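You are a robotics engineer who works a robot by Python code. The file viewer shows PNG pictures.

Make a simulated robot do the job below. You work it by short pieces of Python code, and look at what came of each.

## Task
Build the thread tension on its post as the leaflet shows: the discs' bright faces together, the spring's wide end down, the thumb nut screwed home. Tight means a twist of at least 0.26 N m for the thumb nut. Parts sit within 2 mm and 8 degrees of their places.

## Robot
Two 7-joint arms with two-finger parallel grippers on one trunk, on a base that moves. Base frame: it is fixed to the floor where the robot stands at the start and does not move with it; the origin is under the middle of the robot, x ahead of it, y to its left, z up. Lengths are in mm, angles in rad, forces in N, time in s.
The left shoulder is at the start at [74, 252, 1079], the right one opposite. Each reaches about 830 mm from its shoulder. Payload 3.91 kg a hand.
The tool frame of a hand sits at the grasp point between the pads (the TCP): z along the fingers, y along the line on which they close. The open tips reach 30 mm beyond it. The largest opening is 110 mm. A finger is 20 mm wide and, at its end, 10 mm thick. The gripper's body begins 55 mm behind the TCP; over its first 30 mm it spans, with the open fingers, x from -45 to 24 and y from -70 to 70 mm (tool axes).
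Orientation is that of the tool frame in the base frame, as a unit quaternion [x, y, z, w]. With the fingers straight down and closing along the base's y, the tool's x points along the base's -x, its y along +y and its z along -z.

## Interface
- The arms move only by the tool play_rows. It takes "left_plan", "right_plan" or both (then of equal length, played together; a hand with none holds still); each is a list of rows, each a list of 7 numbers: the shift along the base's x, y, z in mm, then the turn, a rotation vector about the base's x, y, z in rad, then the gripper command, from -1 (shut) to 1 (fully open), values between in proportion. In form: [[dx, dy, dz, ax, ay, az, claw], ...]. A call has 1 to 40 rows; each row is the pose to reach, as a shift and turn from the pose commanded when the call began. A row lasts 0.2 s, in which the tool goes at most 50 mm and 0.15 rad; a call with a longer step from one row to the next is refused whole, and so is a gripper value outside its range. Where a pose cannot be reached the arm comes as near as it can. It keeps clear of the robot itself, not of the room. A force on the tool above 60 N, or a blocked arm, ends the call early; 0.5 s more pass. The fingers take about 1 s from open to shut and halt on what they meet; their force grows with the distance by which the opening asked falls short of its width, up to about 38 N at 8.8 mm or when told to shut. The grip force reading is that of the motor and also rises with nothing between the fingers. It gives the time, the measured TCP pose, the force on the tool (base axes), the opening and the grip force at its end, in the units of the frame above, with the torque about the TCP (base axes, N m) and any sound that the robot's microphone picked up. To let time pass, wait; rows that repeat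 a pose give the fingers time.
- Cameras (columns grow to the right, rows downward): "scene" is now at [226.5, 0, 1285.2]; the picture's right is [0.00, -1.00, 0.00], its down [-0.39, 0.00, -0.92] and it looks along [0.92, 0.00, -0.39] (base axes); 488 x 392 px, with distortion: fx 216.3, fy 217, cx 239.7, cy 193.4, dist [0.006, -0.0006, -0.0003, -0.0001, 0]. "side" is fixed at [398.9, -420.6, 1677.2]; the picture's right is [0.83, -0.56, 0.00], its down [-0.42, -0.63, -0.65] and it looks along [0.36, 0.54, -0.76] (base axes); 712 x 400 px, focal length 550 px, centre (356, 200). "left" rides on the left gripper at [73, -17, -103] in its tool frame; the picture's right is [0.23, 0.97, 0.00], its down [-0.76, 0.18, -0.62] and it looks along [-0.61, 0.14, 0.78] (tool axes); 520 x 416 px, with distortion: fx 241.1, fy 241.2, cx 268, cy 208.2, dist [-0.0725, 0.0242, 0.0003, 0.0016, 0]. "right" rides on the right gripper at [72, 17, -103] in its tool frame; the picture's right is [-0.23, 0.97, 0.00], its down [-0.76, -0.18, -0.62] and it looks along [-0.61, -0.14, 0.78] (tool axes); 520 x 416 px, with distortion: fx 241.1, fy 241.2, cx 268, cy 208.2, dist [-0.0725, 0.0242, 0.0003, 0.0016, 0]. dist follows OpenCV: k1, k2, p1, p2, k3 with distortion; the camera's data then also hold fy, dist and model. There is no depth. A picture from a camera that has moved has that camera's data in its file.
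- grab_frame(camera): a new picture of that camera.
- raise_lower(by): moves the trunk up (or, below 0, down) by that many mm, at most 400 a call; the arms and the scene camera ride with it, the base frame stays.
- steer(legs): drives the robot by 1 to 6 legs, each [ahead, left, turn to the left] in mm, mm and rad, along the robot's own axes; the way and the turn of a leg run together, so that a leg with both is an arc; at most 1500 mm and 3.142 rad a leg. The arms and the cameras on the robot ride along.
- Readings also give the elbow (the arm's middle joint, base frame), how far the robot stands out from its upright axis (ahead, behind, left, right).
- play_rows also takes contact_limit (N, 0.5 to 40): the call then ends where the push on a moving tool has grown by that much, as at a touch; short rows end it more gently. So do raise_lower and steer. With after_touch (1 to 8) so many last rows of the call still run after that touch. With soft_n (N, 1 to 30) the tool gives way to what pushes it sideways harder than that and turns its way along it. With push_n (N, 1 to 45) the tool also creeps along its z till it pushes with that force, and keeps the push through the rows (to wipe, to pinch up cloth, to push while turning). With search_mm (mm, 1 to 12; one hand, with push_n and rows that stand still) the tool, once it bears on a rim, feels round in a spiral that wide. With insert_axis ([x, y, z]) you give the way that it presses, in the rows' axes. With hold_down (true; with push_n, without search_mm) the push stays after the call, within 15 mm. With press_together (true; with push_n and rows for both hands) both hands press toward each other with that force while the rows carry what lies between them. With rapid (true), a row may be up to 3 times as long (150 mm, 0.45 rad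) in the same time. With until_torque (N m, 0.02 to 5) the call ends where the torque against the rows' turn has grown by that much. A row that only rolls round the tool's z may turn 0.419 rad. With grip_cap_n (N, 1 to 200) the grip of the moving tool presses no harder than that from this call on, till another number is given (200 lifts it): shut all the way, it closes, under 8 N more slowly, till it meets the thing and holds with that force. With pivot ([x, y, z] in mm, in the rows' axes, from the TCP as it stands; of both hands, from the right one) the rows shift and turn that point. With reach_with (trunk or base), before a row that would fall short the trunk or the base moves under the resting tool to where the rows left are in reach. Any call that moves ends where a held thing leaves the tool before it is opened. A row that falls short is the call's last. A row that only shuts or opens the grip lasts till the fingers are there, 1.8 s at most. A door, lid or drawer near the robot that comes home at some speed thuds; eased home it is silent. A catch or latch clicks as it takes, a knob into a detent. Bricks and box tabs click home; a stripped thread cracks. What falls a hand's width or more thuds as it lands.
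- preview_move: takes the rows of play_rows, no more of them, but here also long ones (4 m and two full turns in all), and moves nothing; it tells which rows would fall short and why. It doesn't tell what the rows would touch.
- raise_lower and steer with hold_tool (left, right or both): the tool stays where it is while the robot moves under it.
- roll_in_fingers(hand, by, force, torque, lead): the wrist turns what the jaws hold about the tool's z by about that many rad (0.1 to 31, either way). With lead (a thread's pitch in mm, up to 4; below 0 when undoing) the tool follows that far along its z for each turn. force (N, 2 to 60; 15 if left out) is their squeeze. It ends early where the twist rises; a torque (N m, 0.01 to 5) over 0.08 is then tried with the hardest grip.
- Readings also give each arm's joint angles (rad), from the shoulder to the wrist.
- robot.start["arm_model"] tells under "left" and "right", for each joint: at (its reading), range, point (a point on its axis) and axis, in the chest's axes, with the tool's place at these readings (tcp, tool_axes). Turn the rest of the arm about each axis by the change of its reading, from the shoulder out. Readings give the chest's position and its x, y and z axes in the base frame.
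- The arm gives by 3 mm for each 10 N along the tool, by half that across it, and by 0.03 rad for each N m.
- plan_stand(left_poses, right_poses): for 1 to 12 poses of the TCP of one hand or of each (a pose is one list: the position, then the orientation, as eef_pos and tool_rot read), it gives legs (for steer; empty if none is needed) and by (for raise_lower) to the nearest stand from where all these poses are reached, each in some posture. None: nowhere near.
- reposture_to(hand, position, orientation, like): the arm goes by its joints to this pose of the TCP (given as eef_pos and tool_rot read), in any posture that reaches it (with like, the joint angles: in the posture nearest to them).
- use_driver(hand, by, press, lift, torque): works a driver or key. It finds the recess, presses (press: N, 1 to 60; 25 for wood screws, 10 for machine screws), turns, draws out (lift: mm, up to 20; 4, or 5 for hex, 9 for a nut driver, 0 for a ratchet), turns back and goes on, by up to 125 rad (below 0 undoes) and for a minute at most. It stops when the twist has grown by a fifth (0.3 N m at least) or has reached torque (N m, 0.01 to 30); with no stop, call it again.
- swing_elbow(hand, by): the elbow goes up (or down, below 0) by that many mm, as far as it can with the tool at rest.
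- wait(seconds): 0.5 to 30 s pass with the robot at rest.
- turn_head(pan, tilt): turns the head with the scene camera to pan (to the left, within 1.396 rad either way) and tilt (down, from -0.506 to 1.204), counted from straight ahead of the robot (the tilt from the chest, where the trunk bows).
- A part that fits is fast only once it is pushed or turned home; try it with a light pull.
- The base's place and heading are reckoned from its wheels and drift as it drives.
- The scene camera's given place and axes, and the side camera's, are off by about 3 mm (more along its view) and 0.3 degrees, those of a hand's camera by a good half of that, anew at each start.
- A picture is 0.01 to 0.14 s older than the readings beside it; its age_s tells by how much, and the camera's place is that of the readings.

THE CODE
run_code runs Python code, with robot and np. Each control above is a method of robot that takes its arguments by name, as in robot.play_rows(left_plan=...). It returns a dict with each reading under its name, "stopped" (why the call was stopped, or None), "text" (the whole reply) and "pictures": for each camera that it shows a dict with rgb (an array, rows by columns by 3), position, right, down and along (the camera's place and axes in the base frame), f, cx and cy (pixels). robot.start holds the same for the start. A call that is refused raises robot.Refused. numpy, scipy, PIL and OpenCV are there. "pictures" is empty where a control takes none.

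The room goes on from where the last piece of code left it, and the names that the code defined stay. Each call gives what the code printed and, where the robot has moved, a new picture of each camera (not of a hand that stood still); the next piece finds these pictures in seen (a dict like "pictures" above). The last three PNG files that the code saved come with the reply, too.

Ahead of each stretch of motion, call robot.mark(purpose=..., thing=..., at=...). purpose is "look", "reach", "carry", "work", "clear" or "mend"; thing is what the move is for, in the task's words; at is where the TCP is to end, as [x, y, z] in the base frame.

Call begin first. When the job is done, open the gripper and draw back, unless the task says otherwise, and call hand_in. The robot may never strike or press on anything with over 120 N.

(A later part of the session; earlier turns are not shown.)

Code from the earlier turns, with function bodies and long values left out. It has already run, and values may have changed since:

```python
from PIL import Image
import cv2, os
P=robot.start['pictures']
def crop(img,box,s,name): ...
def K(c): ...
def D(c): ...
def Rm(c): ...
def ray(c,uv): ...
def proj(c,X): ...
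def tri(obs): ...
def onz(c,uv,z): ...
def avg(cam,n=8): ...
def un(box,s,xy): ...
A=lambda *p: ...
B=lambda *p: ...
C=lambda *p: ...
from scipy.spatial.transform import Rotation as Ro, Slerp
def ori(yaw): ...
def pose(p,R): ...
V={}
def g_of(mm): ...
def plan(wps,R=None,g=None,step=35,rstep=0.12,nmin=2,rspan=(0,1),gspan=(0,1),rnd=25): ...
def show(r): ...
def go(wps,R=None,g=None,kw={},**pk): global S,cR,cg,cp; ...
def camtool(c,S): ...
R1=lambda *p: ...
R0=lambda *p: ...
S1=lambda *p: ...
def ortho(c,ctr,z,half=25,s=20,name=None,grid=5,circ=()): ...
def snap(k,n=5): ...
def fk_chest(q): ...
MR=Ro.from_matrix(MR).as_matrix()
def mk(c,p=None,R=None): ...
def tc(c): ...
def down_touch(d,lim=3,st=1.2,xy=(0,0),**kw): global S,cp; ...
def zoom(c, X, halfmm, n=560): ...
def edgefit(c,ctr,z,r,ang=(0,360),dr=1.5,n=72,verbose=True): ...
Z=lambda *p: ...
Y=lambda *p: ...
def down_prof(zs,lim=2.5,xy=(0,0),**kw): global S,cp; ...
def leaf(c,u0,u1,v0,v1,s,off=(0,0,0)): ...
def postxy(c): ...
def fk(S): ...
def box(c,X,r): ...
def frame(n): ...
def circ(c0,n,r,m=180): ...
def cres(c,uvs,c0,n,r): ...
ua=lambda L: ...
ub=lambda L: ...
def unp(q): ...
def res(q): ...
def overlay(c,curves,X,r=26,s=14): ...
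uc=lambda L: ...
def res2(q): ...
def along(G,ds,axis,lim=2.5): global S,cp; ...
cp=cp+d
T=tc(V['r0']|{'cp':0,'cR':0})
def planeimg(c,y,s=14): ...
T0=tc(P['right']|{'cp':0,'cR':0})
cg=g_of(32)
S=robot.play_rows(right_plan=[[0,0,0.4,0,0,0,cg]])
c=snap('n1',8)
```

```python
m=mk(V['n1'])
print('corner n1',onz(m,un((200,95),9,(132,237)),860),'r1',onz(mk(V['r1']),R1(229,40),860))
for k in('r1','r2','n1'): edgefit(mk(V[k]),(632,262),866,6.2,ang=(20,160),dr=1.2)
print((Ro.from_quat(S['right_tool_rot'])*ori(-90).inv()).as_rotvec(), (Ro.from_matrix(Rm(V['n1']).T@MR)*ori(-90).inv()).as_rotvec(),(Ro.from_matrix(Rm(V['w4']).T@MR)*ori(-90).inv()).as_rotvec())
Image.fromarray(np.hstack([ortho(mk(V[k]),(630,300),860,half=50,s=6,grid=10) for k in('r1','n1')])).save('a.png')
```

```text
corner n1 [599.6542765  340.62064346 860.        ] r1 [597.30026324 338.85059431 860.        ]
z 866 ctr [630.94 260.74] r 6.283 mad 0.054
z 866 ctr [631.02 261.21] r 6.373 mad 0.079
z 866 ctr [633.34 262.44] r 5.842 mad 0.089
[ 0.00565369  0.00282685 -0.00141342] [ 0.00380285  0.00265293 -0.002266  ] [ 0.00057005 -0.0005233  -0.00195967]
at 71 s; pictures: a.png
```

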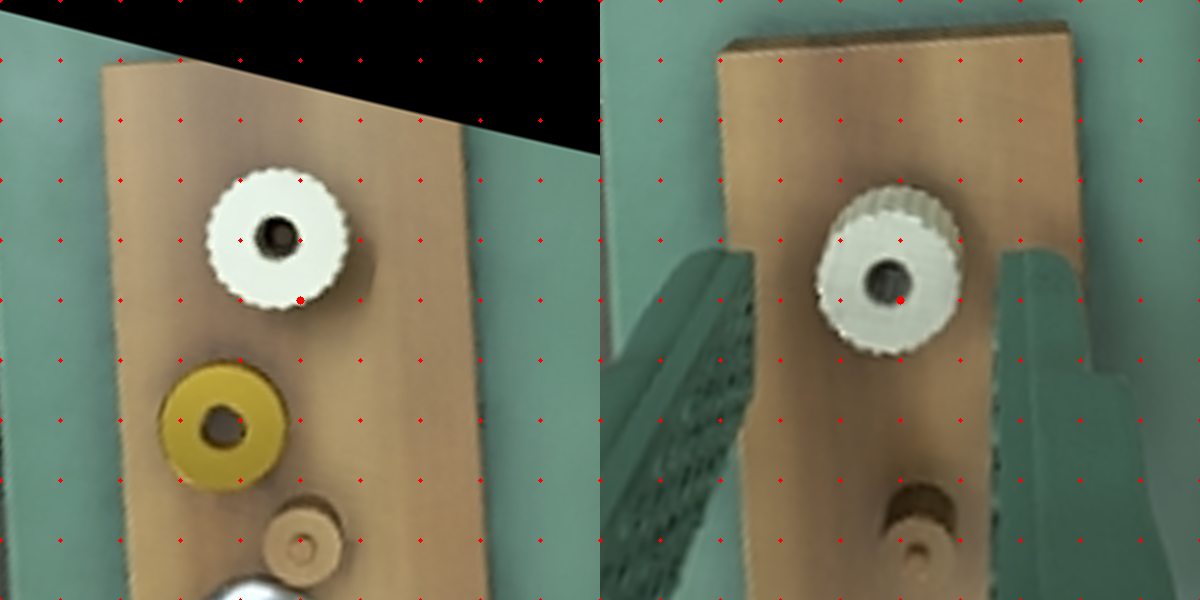

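```python
cR=Ro.from_rotvec([0.0047,0.0027,0])*ori(-90)
go([[630.6,314.0,912],[630.6,314.0,901]],ori(-90),step=6)
c=snap('n2',8)
h,_=edgefit(tc(c),(-0.6,-0.2),20.5,3.3,dr=1.5);h_,_=edgefit(tc(c),h,20.5,10.2,ang=(80,280),dr=1.5)
e=(h+h_)/2-[-0.6,-0.2];print(e)
if np.abs(e).max()<0.6:
    cg=-1;S=robot.play_rows(right_plan=[[0,0,0,0,0,0,-1]],grip_cap_n=20);show(S)
    c=snap('n3',8);h,_=edgefit(tc(c),h,20.5,3.3,dr=1.2);edgefit(tc(c),h,20.5,10.2,ang=(110,250),dr=1.5)
crop(c['rgb'],(215,115,315,215),11,'b.png')
```

```text
{'stopped': None, 't': 71.9, 'eef_pos': [629.7, 314.2, 901.1], 'tool_rot': [0.708, 0.707, 0.001, 0.005], 'wrist_force': [0.1, -0.8, 0.0], 'wrist_torque': [-0.02, -0.05, 0.0], 'opening': 32.0, 'finger_force': 0.1, 'joint angles': [2.337, -0.03, -1.766, 1.571, -1.353, 1.379, -0.012], 'elbow': [594.7, 10.1, 1146.2]}
   right joints allow a turn about the tool's z of: [3.142, -2.967]
n2 cam [ 647.6  386.8 1004.4] cam-cp(tool) [  72.8   17.  -103.4] eef-cp [-0.9  0.2  0.1] along [-0.1372 -0.6113 -0.7794] right [ 0.9738 -0.2273  0.0069]
z 20.5 ctr [-0.78  0.01] r 3.357 mad 0.055
z 20.5 ctr [-0.85  0.01] r 10.156 mad 0.143
[-0.21860865  0.21129738]
{'stopped': None, 't': 73.0, 'eef_pos': [629.6, 314.2, 901.1], 'tool_rot': [0.708, 0.707, 0.001, 0.005], 'wrist_force': [0.9, 0.8, -0.5], 'mean force': [-0.08, 0.17, 0.04], 'wrist_torque': [0.03, -0.02, 0.01], 'opening': 20.2, 'finger_force': 18.5, 'joint angles': [2.337, -0.03, -1.766, 1.571, -1.353, 1.379, -0.012], 'elbow': [594.7, 10.1, 1146.2]}
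   right joints allow a turn about the tool's z of: [3.142, -2.967]
n3 cam [ 647.5  386.8 1004.4] cam-cp(tool) [  72.8   16.9 -103.4] eef-cp [-1.   0.2  0.1] along [-0.1368 -0.6111 -0.7796] right [ 0.9739 -0.2269  0.0071]
z 20.5 ctr [-0.75 -0.07] r 3.229 mad 0.077
z 20.5 ctr [-1.04 -0.18] r 10.098 mad 0.104
at 73 s; pictures: scene, right, side, b.png
```

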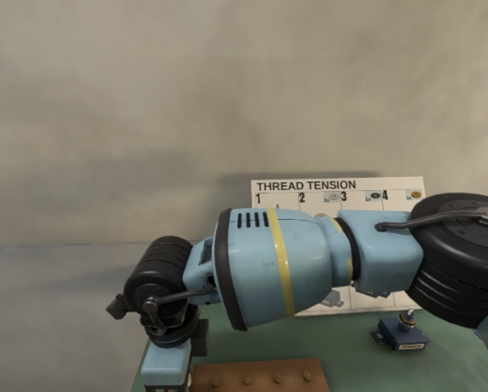

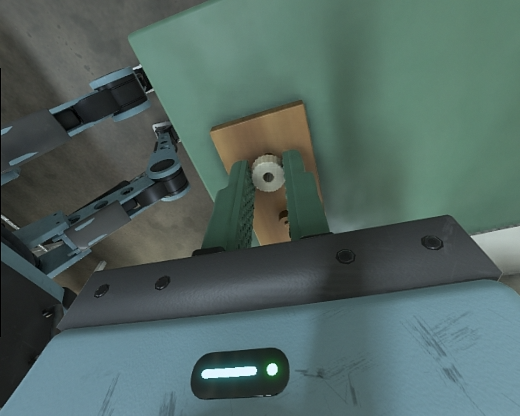

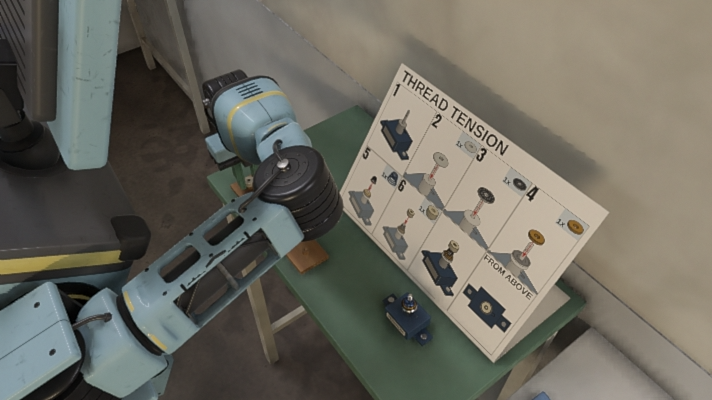

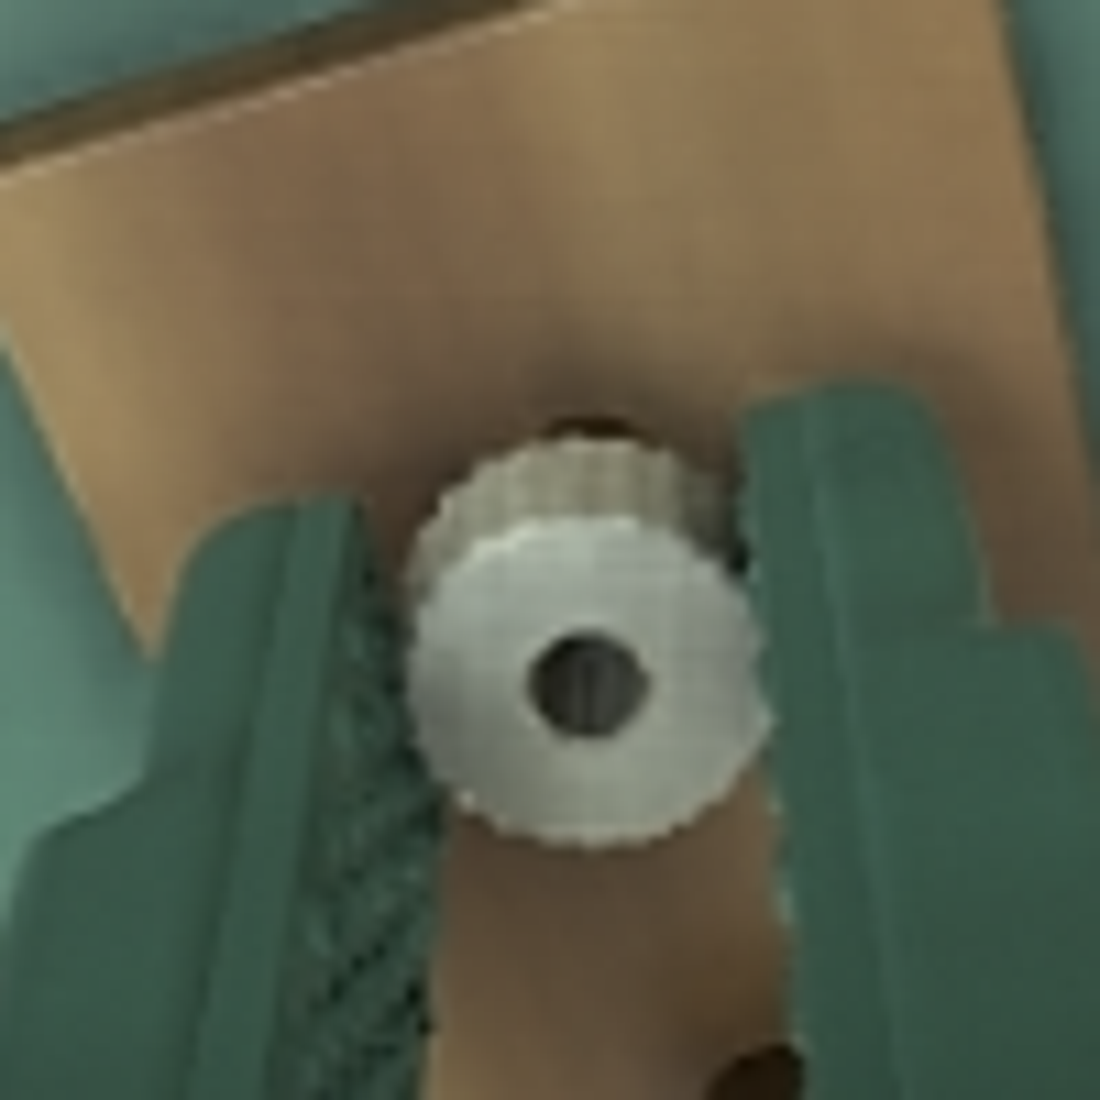

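```python
h=np.array([-0.8,-0.1])
p=postxy(V['s6']);m=mk(V['s6'])
for z in(926,928,930):print(z,onz(m,un((215,105),10,(538,857)),z)[:2]-p)
robot.mark(purpose='carry',thing='thumb nut',at=[716,-93.3,962])
cR=Ro.from_rotvec([-0.002,-0.003,0])*ori(-90)
go([[630.6,314,950],[716,-93.3,990],[716,-93.3,969]],ori(-90),step=40,rnd=16,rspan=(0.2,0.8))
c=snap('n4',10);print(fk(S)[0])
h2,_=edgefit(tc(c),h,20.5,3.3,dr=1.2)
p=postxy(c);e=p-(cp+cR.apply([h[0],h[1],0]))[:2];print(e)
print((Ro.from_quat(S['right_tool_rot'])*ori(-90).inv()).as_rotvec(), (Ro.from_matrix(Rm(c).T@MR)*ori(-90).inv()).as_rotvec())
crop(c['rgb'],(215,95,315,205),11,'b.png')
V['sc6']=avg('scene',8);crop(V['sc6']['rgb'],(370,270,450,355),14,'a.png')
```

```text
post [716.17 -93.9 ] score 0.985
926 [-0.63157494 -1.92758806]
928 [-0.32369279 -0.59765027]
930 [-0.01581063  0.73228751]
{'stopped': None, 't': 76.5, 'eef_pos': [715.6, -93.4, 969.6], 'tool_rot': [0.707, 0.707, 0.0, 0.002], 'wrist_force': [0.1, -0.3, -1.2], 'wrist_torque': [0.0, 0.0, -0.01], 'opening': 19.9, 'finger_force': 17.9, 'joint angles': [2.463, 0.963, -1.792, 1.747, -1.372, 1.602, -0.805], 'elbow': [471.5, -284.8, 1147.8]}
   right joints allow a turn about the tool's z of: [3.84, -2.094]
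n4 cam [ 733.3  -19.5 1073.1] cam-cp(tool) [  73.8   17.3 -104.1] eef-cp [-0.4 -0.1  0.6] along [-0.1404 -0.6103 -0.7796] right [ 0.974  -0.2267  0.002 ]
[717.06131446 -92.81243151 970.23041088]
z 20.5 ctr [-0.8  -0.11] r 3.213 mad 0.06
post [715.87 -93.8 ] score 0.996
[-0.03  0.3 ]
[-2.82885054e-03 -2.82885054e-03 -2.22044753e-16] [-0.00386036 -0.00115543  0.00139708]
at 76 s; pictures: scene, right, side, b.png, a.png
```

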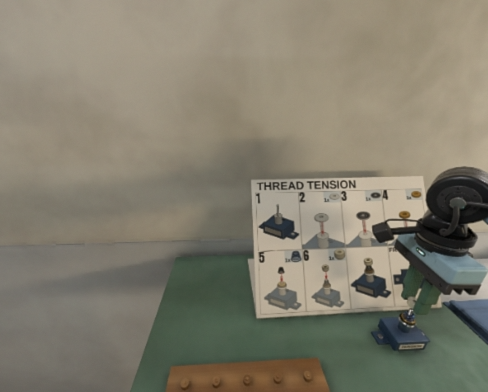

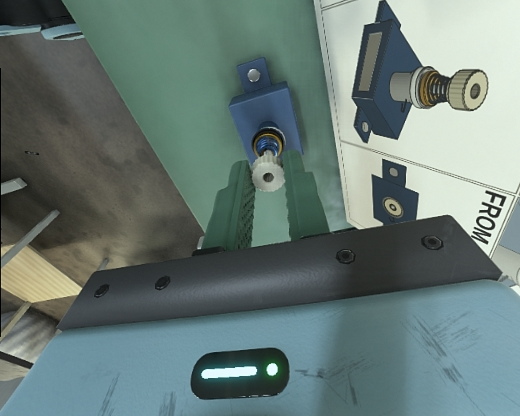

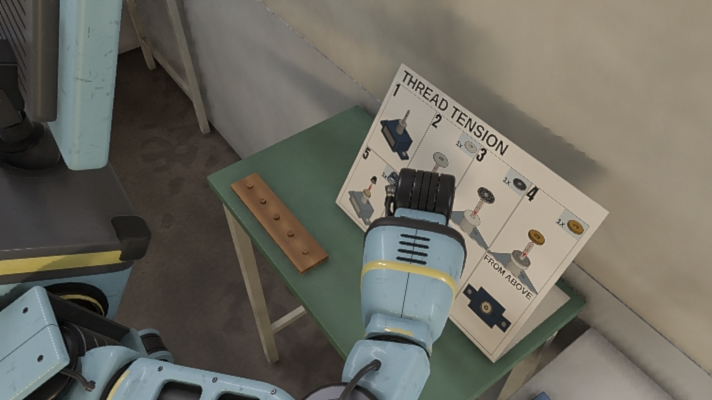

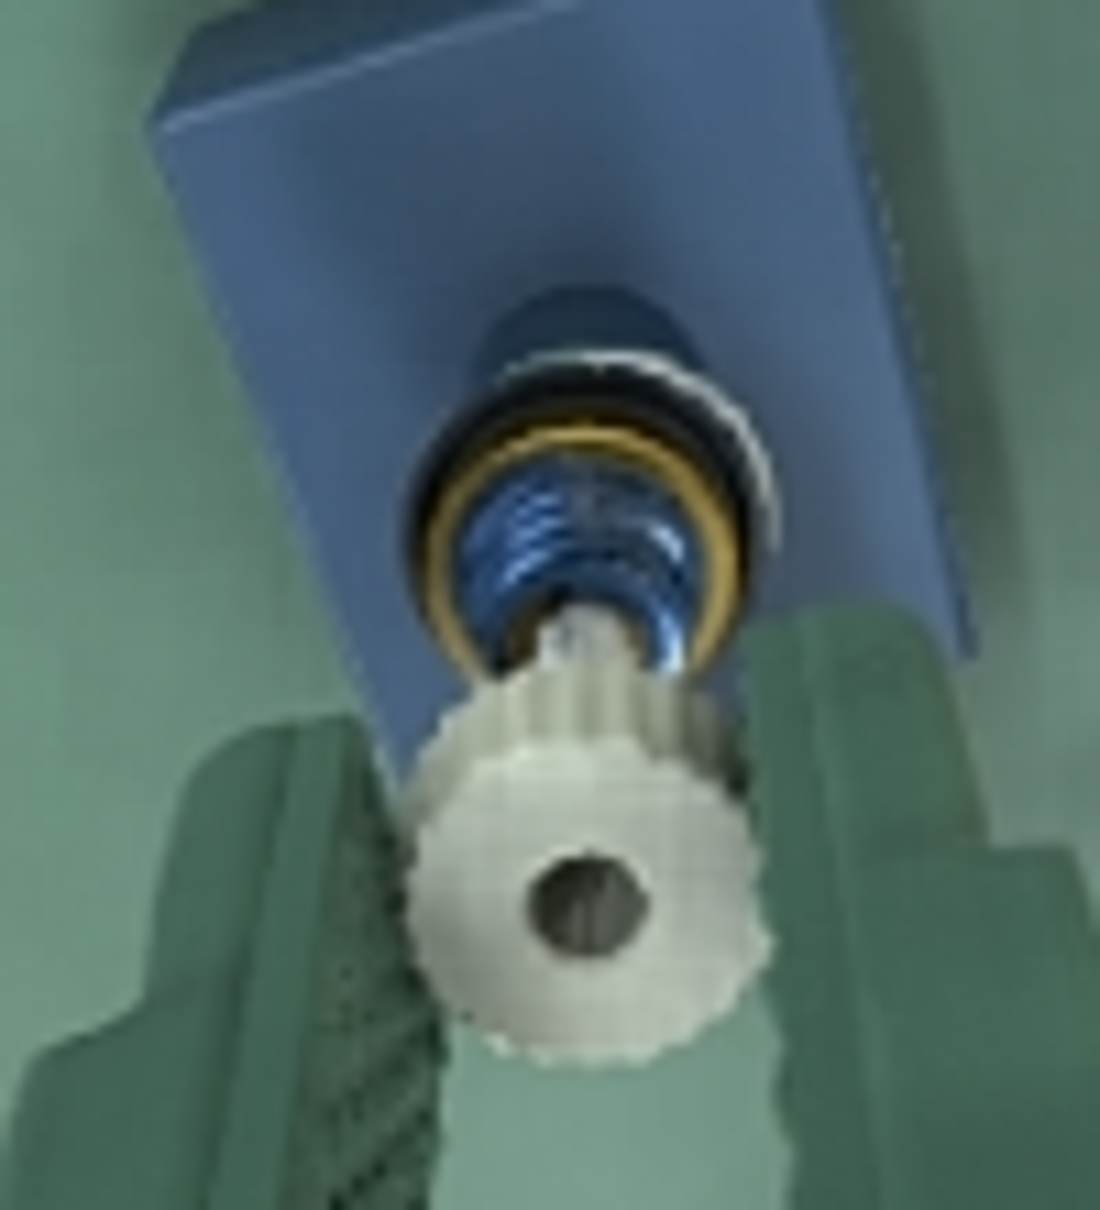

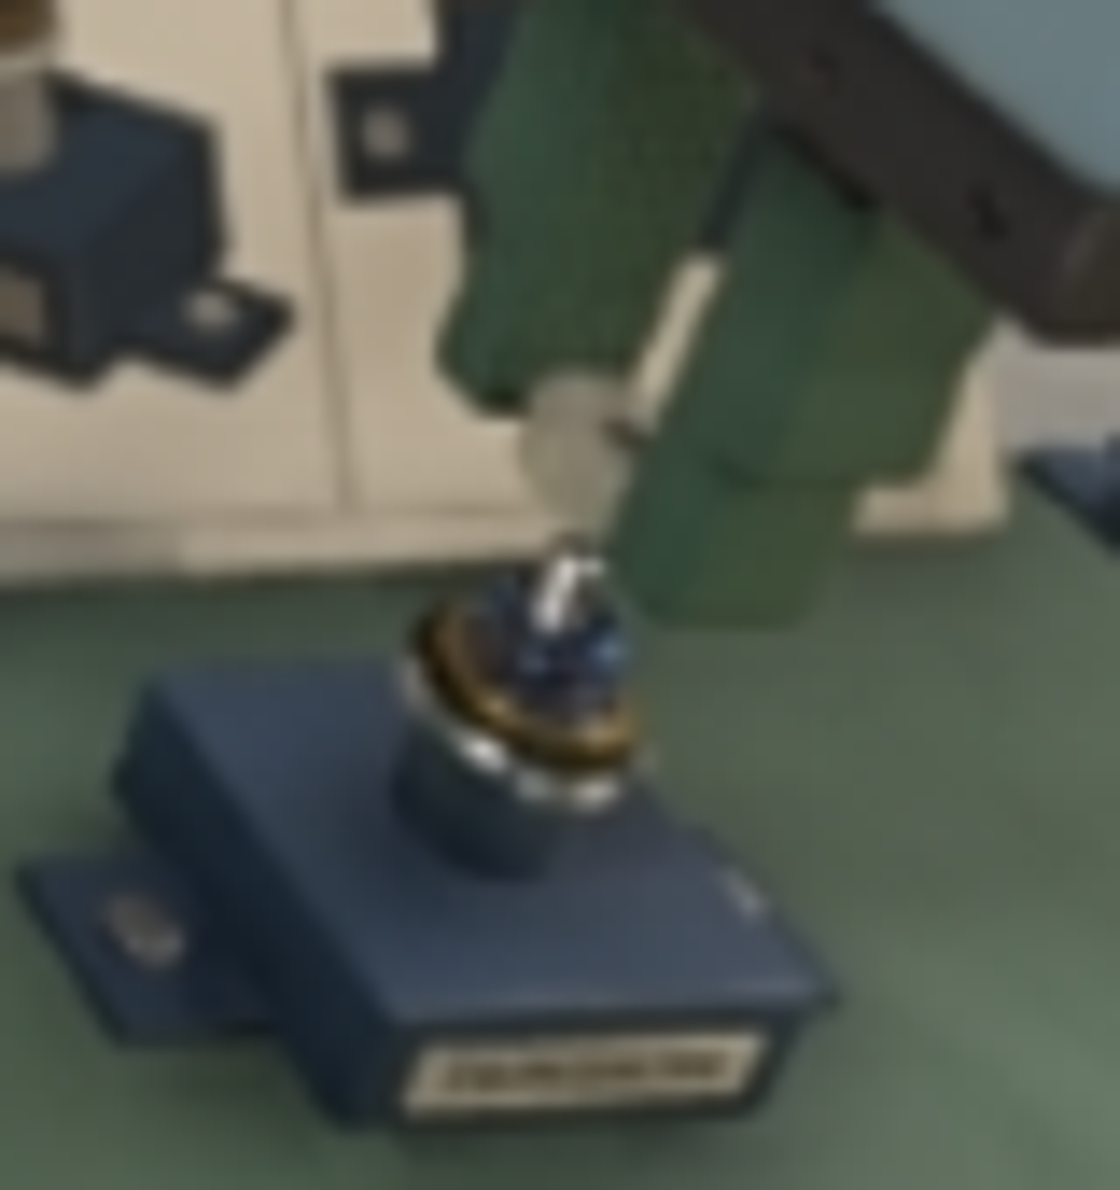

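```python
down_prof(list(np.arange(0.8,16,0.8)),lim=2.5,xy=(-0.1,0.2))
c=snap('n5',10)
h2,_=edgefit(tc(c),h,20.5,3.3,dr=1.2)
p=postxy(c);e=p-(cp+cR.apply([h[0],h[1],0]))[:2];print(e)
crop(c['rgb'],(215,95,315,205),11,'b.png')
V['sc7']=avg('scene',8);crop(V['sc7']['rgb'],(370,270,450,355),14,'a.png')
```

```text
{'stopped': "stopped in row 17 (right hand): the force on the tool changed by as much as was asked; the commanded pose now lies on the row's line, as far along as the tool got", 't': 80.4, 'eef_pos': [715.2, -93.5, 957.1], 'tool_rot': [0.707, 0.707, -0.001, 0.003], 'wrist_force': [0.0, 0.3, 1.3], 'wrist_torque': [-0.02, -0.01, 0.01], 'opening': 20.3, 'finger_force': 18.0, 'joint angles': [2.44, 0.967, -1.798, 1.756, -1.389, 1.58, -0.801], 'elbow': [474.7, -285.2, 1138.4]}
   right joints allow a turn about the tool's z of: [3.84, -2.094]
   stopped in row 17 (right hand): the force on the tool changed by as much as was asked; the commanded pose now lies on the row's line, as far along as the tool got
fk moved [ -0.25  -0.03 -12.81] fk [716.81 -92.84 957.42]
cp [715.9  -93.1  956.19]
n5 cam [ 733.5  -19.7 1059.6] cam-cp(tool) [  73.4    17.6  -103.41] eef-cp [-0.7  -0.4   0.91] along [-0.14   -0.6125 -0.778 ] right [ 0.974  -0.2264  0.003 ]
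z 20.5 ctr [-0.5 -0.1] r 3.322 mad 0.116
post [715.67 -93.5 ] score 0.993
[-0.13  0.4 ]
at 80 s; pictures: scene, right, side, b.png, a.png
```

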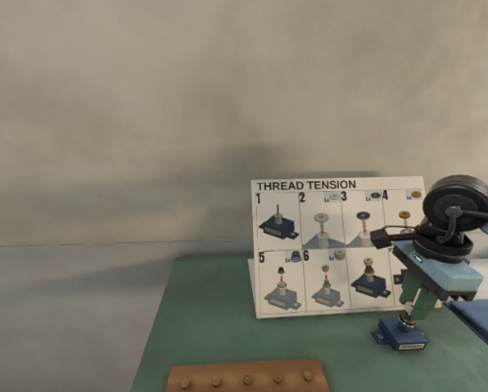

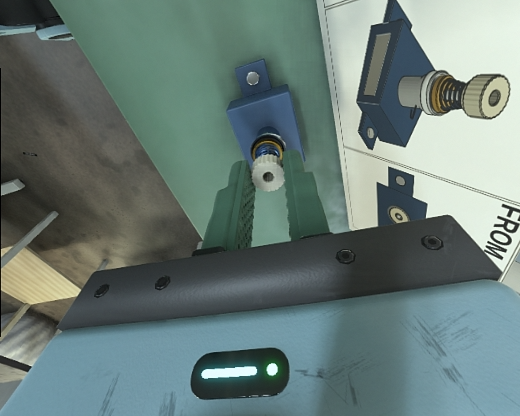

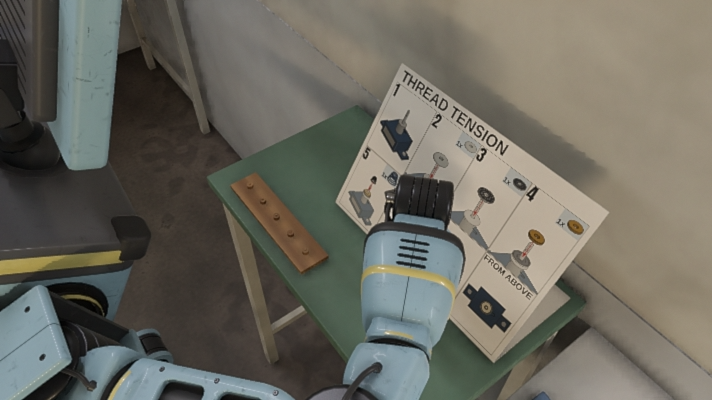

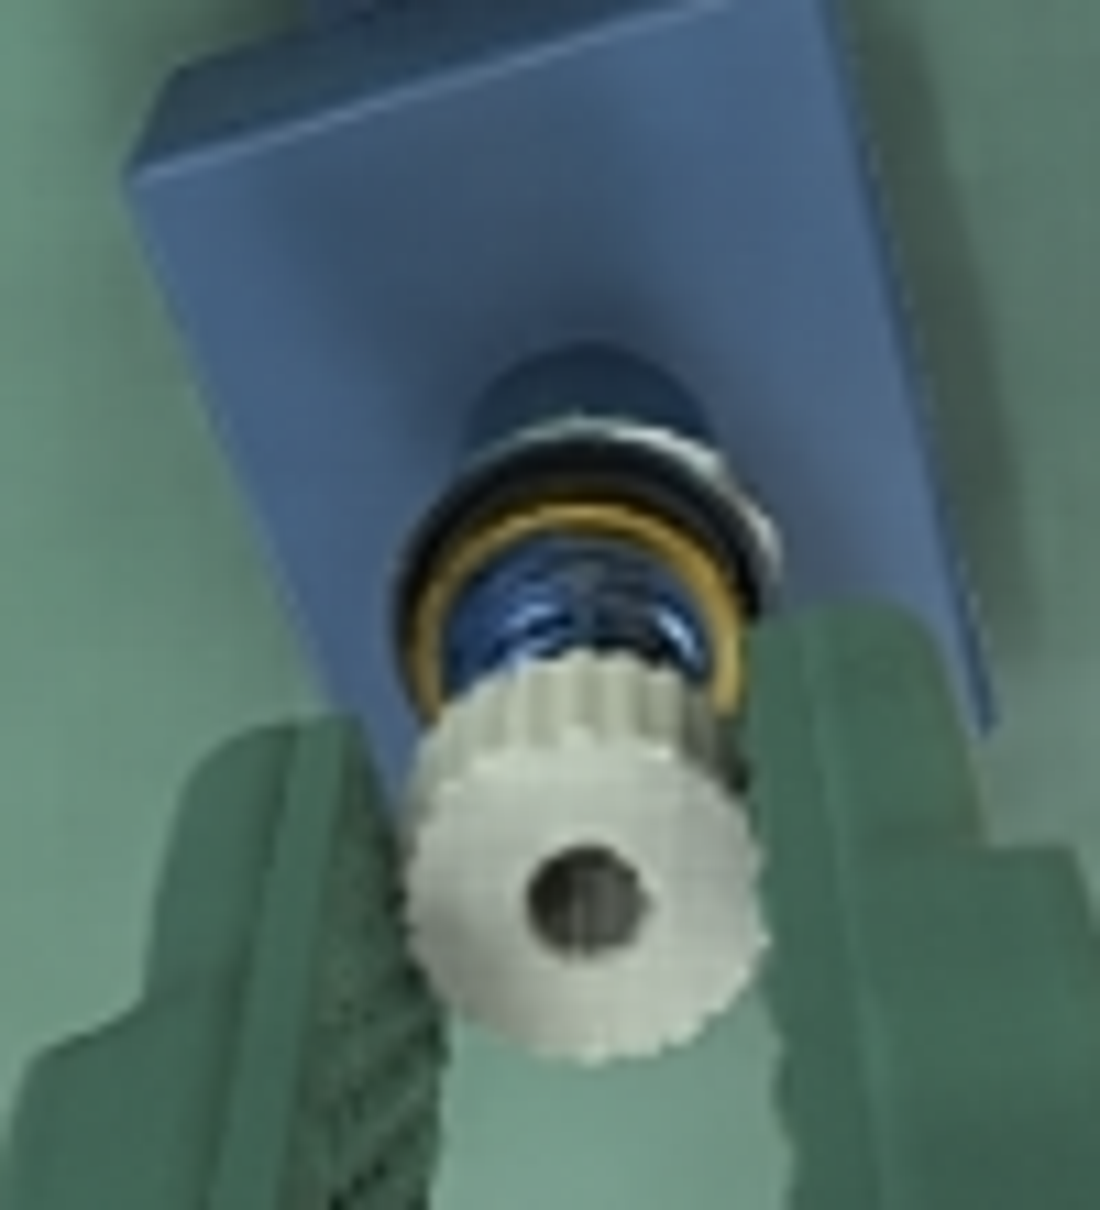

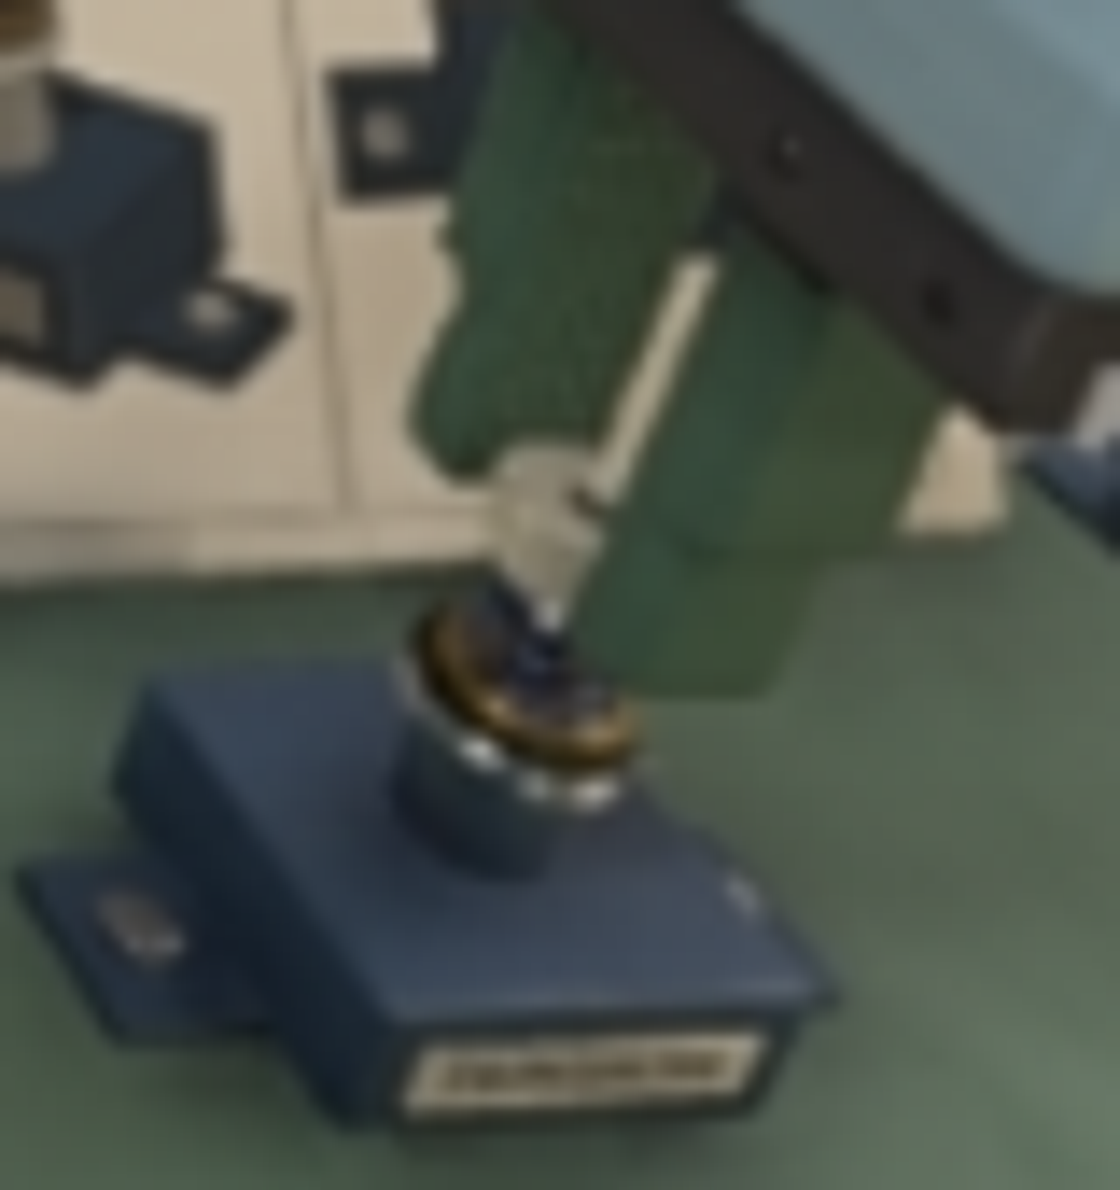

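```python
rows=[[0,0,0,0,0,-0.28*(i+1),-1] for i in range(12)]
pv=robot.preview_move(right_plan=rows)['text'];print(pv)
if 'every row' in pv:
    robot.mark(purpose='work',thing='thumb nut',at=[cp[0],cp[1],cp[2]-3])
    f0=fk(S)[0]
    S=robot.play_rows(right_plan=rows,push_n=4,until_torque=0.2);show(S);print(fk(S)[0]-f0)
    cR=Ro.from_quat(S['right_tool_rot']);cp=cp+[0,0,(fk(S)[0]-f0)[2]]
    c=snap('n6',8);crop(c['rgb'],(215,95,315,205),11,'b.png');edgefit(tc(c),h,20.5,3.3,dr=1.2)
```

```text
every row is in reach
{'stopped': None, 't': 83.3, 'eef_pos': [715.6, -93.4, 954.1], 'tool_rot': [-0.626, 0.78, -0.002, -0.001], 'wrist_force': [2.3, -2.6, 3.9], 'wrist_torque': [-0.04, -0.11, -0.01], 'opening': 19.8, 'finger_force': 18.6, 'joint angles': [2.426, 0.97, -1.782, 1.756, -1.395, 1.585, 2.56], 'elbow': [474.6, -285.5, 1136.9]}
   right joints allow a turn about the tool's z of: [0.349, -5.585]
[-0.16097763 -0.3235725  -0.9717563 ]
n6 cam [ 684.6 -158.4 1059.8] cam-cp(tool) [  70.95   16.23 -104.32] eef-cp [-0.3  -0.3  -1.12] along [ 0.2721  0.5593 -0.783 ] right [-0.8998  0.4364 -0.001 ]
z 20.5 ctr [-0.25 -0.05] r 3.292 mad 0.076
at 83 s; pictures: scene, right, side, b.png
```

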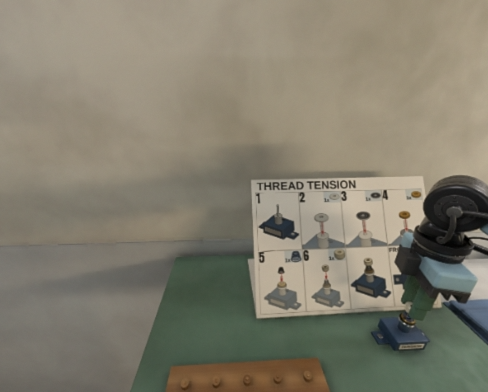

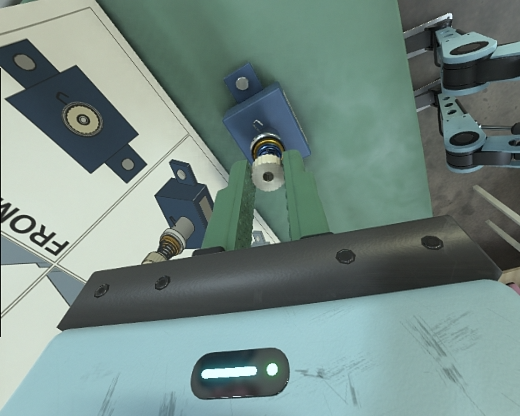

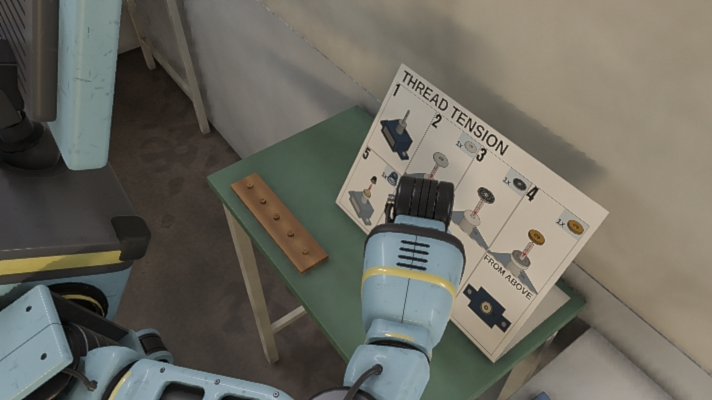

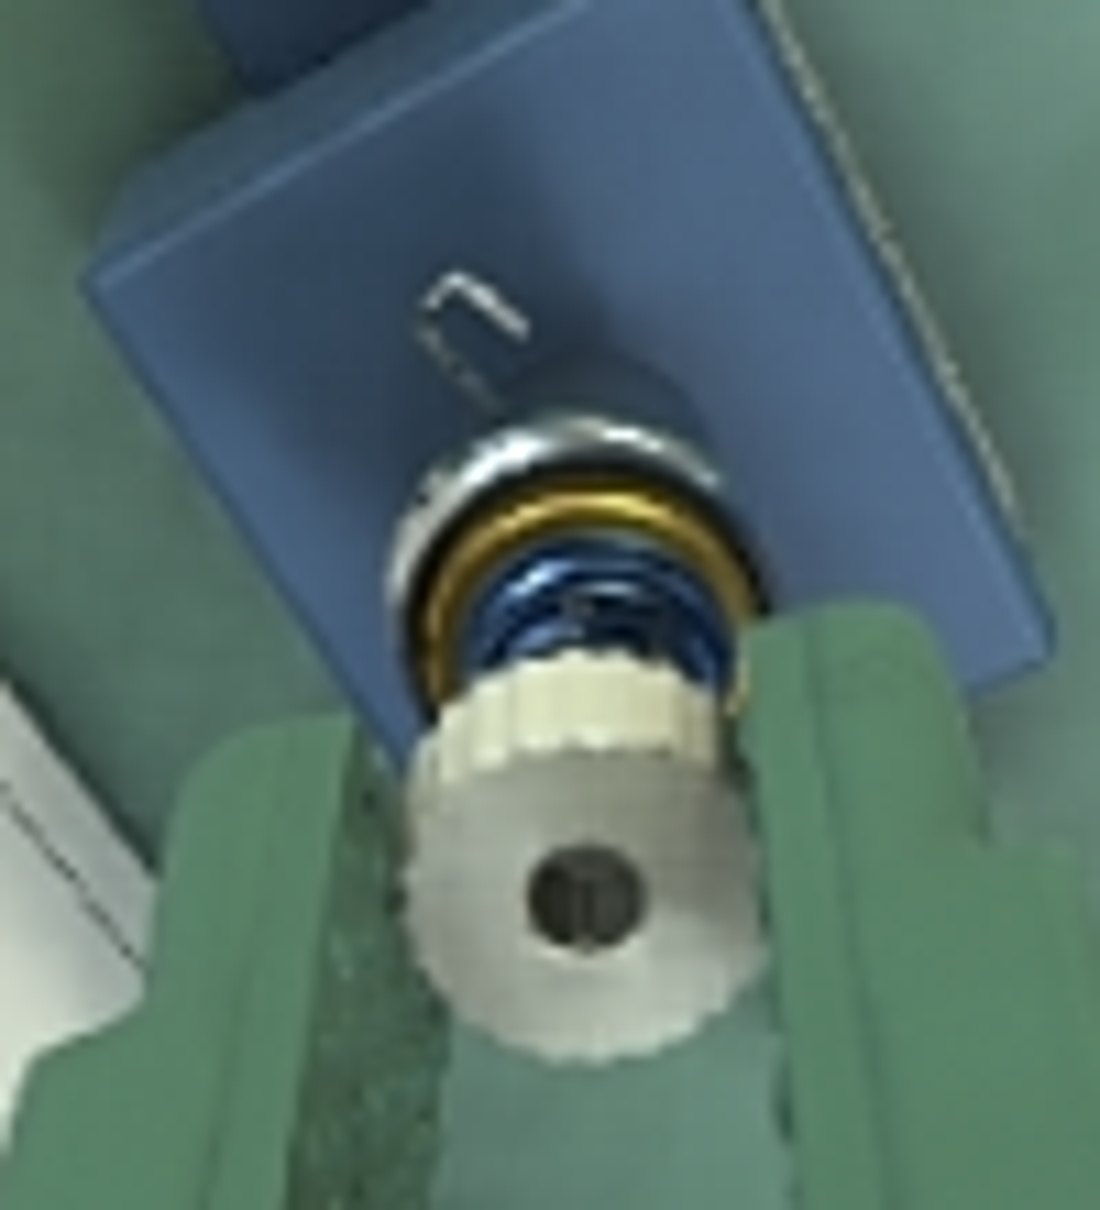

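```python
cg=g_of(29)
rows=[[0,0,0.8,0,0,0,cg]]+[[0.15,-0.15,0.8,0,0,0.336*(i+1),cg] for i in range(10)]
rows=[[0,0,0,0,0,0,cg]]+rows[1:]
f0=fk(S)[0]
S=robot.play_rows(right_plan=rows,grip_cap_n=200);show(S);print(fk(S)[0]-f0)
cR=ori(-90);cp=cp+[0,0,(fk(S)[0]-f0)[2]]
def nutz(c):
    p=postxy(c);m=mk(c);z=935.
    for i in range(2):
        uv=proj(m,[*p,z])[0]
        q,_=edgefit(m,p,z,3.3,dr=1.6,verbose=False)
        o=m['position'];d=np.r_[q,z]-o;t=(p-o[:2])@d[:2]/(d[:2]@d[:2]);X=o+t*d;z=X[2]
    print('nut top z',round(z,2),'side',(X[:2]-p).round(2));return z
c=snap('n7',8);nutz(V['n5']);nutz(c);crop(c['rgb'],(215,95,315,205),11,'a.png')
f0=fk(S)[0]
S=robot.roll_in_fingers(hand='right',by=12.5,force=15,torque=0.34,lead=1.0);show(S);print(fk(S)[0]-f0)
print([ (k,S[k]) for k in S if not k.startswith(('left_','right_')) and k not in('text','pictures')])
cR=Ro.from_quat(S['right_tool_rot']);cp=cp+[0,0,(fk(S)[0]-f0)[2]]
c=snap('n8',8);crop(c['rgb'],(215,95,315,205),11,'b.png')
```

```text
{'stopped': None, 't': 86.5, 'eef_pos': [716.4, -93.2, 953.7], 'tool_rot': [0.706, 0.708, -0.002, 0.001], 'wrist_force': [-0.3, -0.6, -0.4], 'wrist_torque': [-0.07, -0.01, 0.02], 'opening': 28.8, 'finger_force': 0.1, 'joint angles': [2.327, 0.977, -1.653, 1.759, -1.442, 1.642, -0.792], 'elbow': [475.8, -286.8, 1121.1]}
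   right joints allow a turn about the tool's z of: [3.84, -2.094]
[-0.22832381  0.91009203 -1.70151266]
n7 cam [ 733.9  -18.1 1057.5] cam-cp(tool) [  75.     18.   -103.98] eef-cp [ 0.5  -0.1   0.18] along [-0.1398 -0.61   -0.78  ] right [ 0.9744 -0.225   0.0012]
post [715.67 -93.5 ] score 0.993
nut top z 935.8 side [ 0.14 -0.03]
post [716.47 -93.6 ] score 0.992
nut top z 935.27 side [ 0.06 -0.01]
{'stopped': None, 't': 113.4, 'eef_pos': [716.4, -93.0, 952.6], 'tool_rot': [0.731, -0.683, -0.003, 0.0], 'wrist_force': [-1.0, 0.2, 0.5], 'mean force': [0.21, -0.22, 0.16], 'wrist_torque': [-0.01, -0.01, -0.02], 'opening': 31.8, 'finger_force': 0.0, 'joint angles': [1.799, 0.885, -0.932, 1.751, -1.703, 1.986, 2.278], 'elbow': [494.7, -270.1, 1019.2]}
   fingers rolled: 12.497
   strokes: 5
[ 0.52035035 -0.20932424 -2.09249809]
[('stopped', None), ('t', 113.4), ('trunk travel left (down, up)', [-341.0, 173.0]), ('robot x, y, heading', [194.5, 227.1, -0.003]), ('stands out', [579.0, 308.0, 577.0, 574.0]), ('chest position', [253.4, 224.2, 1088.7]), ('chest axes', [[0.8543, 0.0003, -0.5198], [-0.0004, 1.0, 0.0], [0.5198, 0.0002, 0.8543]]), ('head pan, tilt', [0.0, 0.398]), ('fingers rolled', 12.497), ('strokes', 5)]
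n8 cam [ 705.9 -166.7 1055.2] cam-cp(tool) [  72.3    15.39 -104.03] eef-cp [0.5  0.1  1.17] along [ 0.0964  0.6166 -0.7813] right [-0.9866  0.1629  0.0069]
at 113 s; pictures: scene, right, side, a.png, b.png
```

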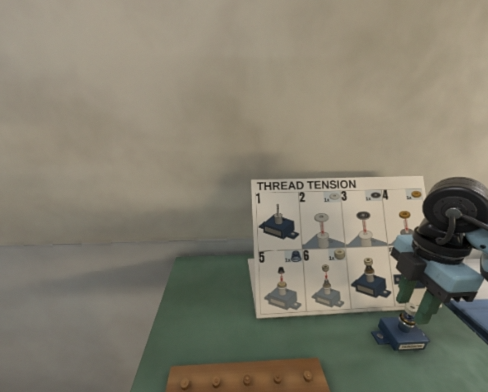

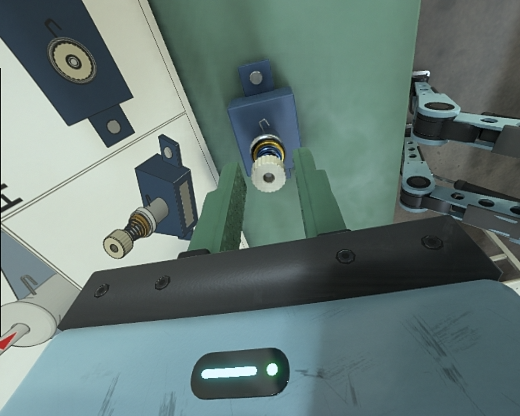

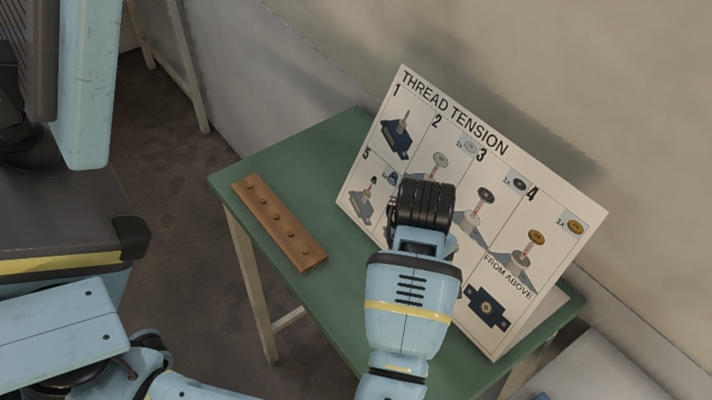

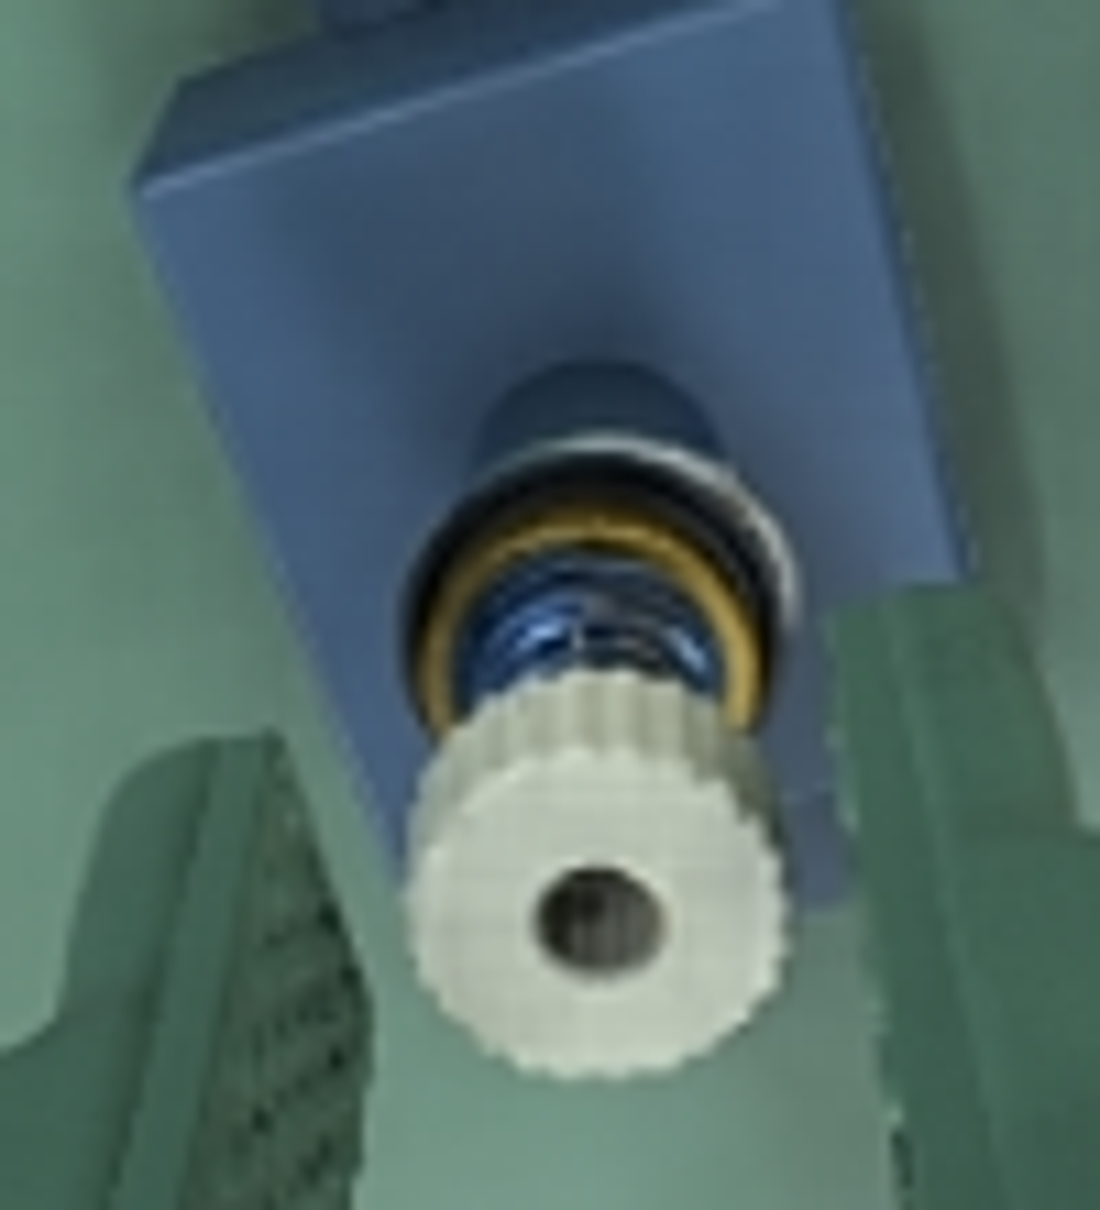

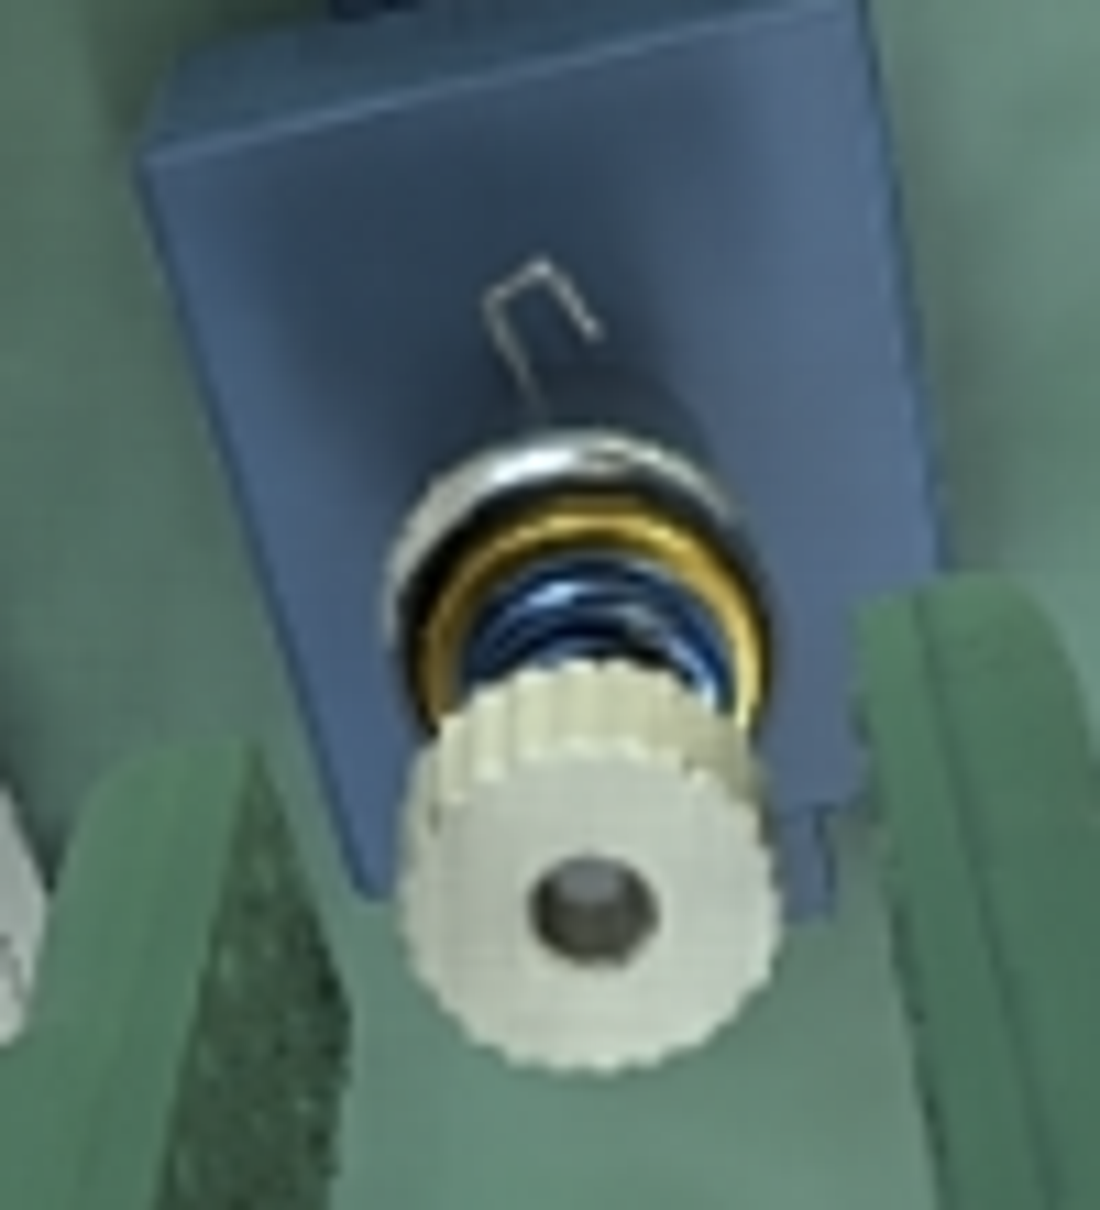

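```python
f0=fk(S)[0]
robot.mark(purpose='work',thing='thumb nut',at=[716,-93.2,950.5])
S=robot.roll_in_fingers(hand='right',by=19,force=15,torque=0.34,lead=1.0);show(S);print(fk(S)[0]-f0)
print([ (k,S[k]) for k in S if not k.startswith(('left_','right_')) and k not in('text','pictures')])
cR=Ro.from_quat(S['right_tool_rot']);cp=cp+[0,0,(fk(S)[0]-f0)[2]]
c=snap('n9',8);crop(c['rgb'],(215,95,315,205),11,'b.png')
```

```text
{'stopped': 'the twist at the wrist rose to the torque asked for', 't': 153.6, 'eef_pos': [716.3, -93.9, 950.0], 'tool_rot': [0.975, 0.224, 0.001, -0.003], 'wrist_force': [0.1, 0.2, 0.1], 'mean force': [-0.13, 0.04, 0.19], 'wrist_torque': [0.04, -0.01, 0.03], 'opening': 32.4, 'finger_force': 0.0, 'joint angles': [1.78, 0.885, -0.911, 1.758, -1.716, 1.986, 0.321], 'elbow': [491.5, -270.5, 1019.7]}
   fingers rolled: 10.577
   strokes: 7
   stopped: the twist at the wrist rose to the torque asked for
[ 0.02904915 -0.60950568 -1.64263408]
[('stopped', 'the twist at the wrist rose to the torque asked for'), ('t', 153.6), ('trunk travel left (down, up)', [-341.0, 173.0]), ('robot x, y, heading', [194.5, 227.1, -0.003]), ('stands out', [618.0, 308.0, 577.0, 575.0]), ('chest position', [253.3, 224.2, 1088.7]), ('chest axes', [[0.8544, 0.0004, -0.5197], [-0.0004, 1.0, 0.0], [0.5197, 0.0002, 0.8544]]), ('head pan, tilt', [0.0, 0.398]), ('fingers rolled', 10.577), ('strokes', 7)]
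n9 cam [ 789.4  -77.9 1053.6] cam-cp(tool) [  73.11   17.84 -103.67] eef-cp [ 0.4  -0.8   0.21] along [-0.6077 -0.1315 -0.7832] right [ 0.2206 -0.9753 -0.0074]
at 154 s; pictures: scene, right, side, b.png
```

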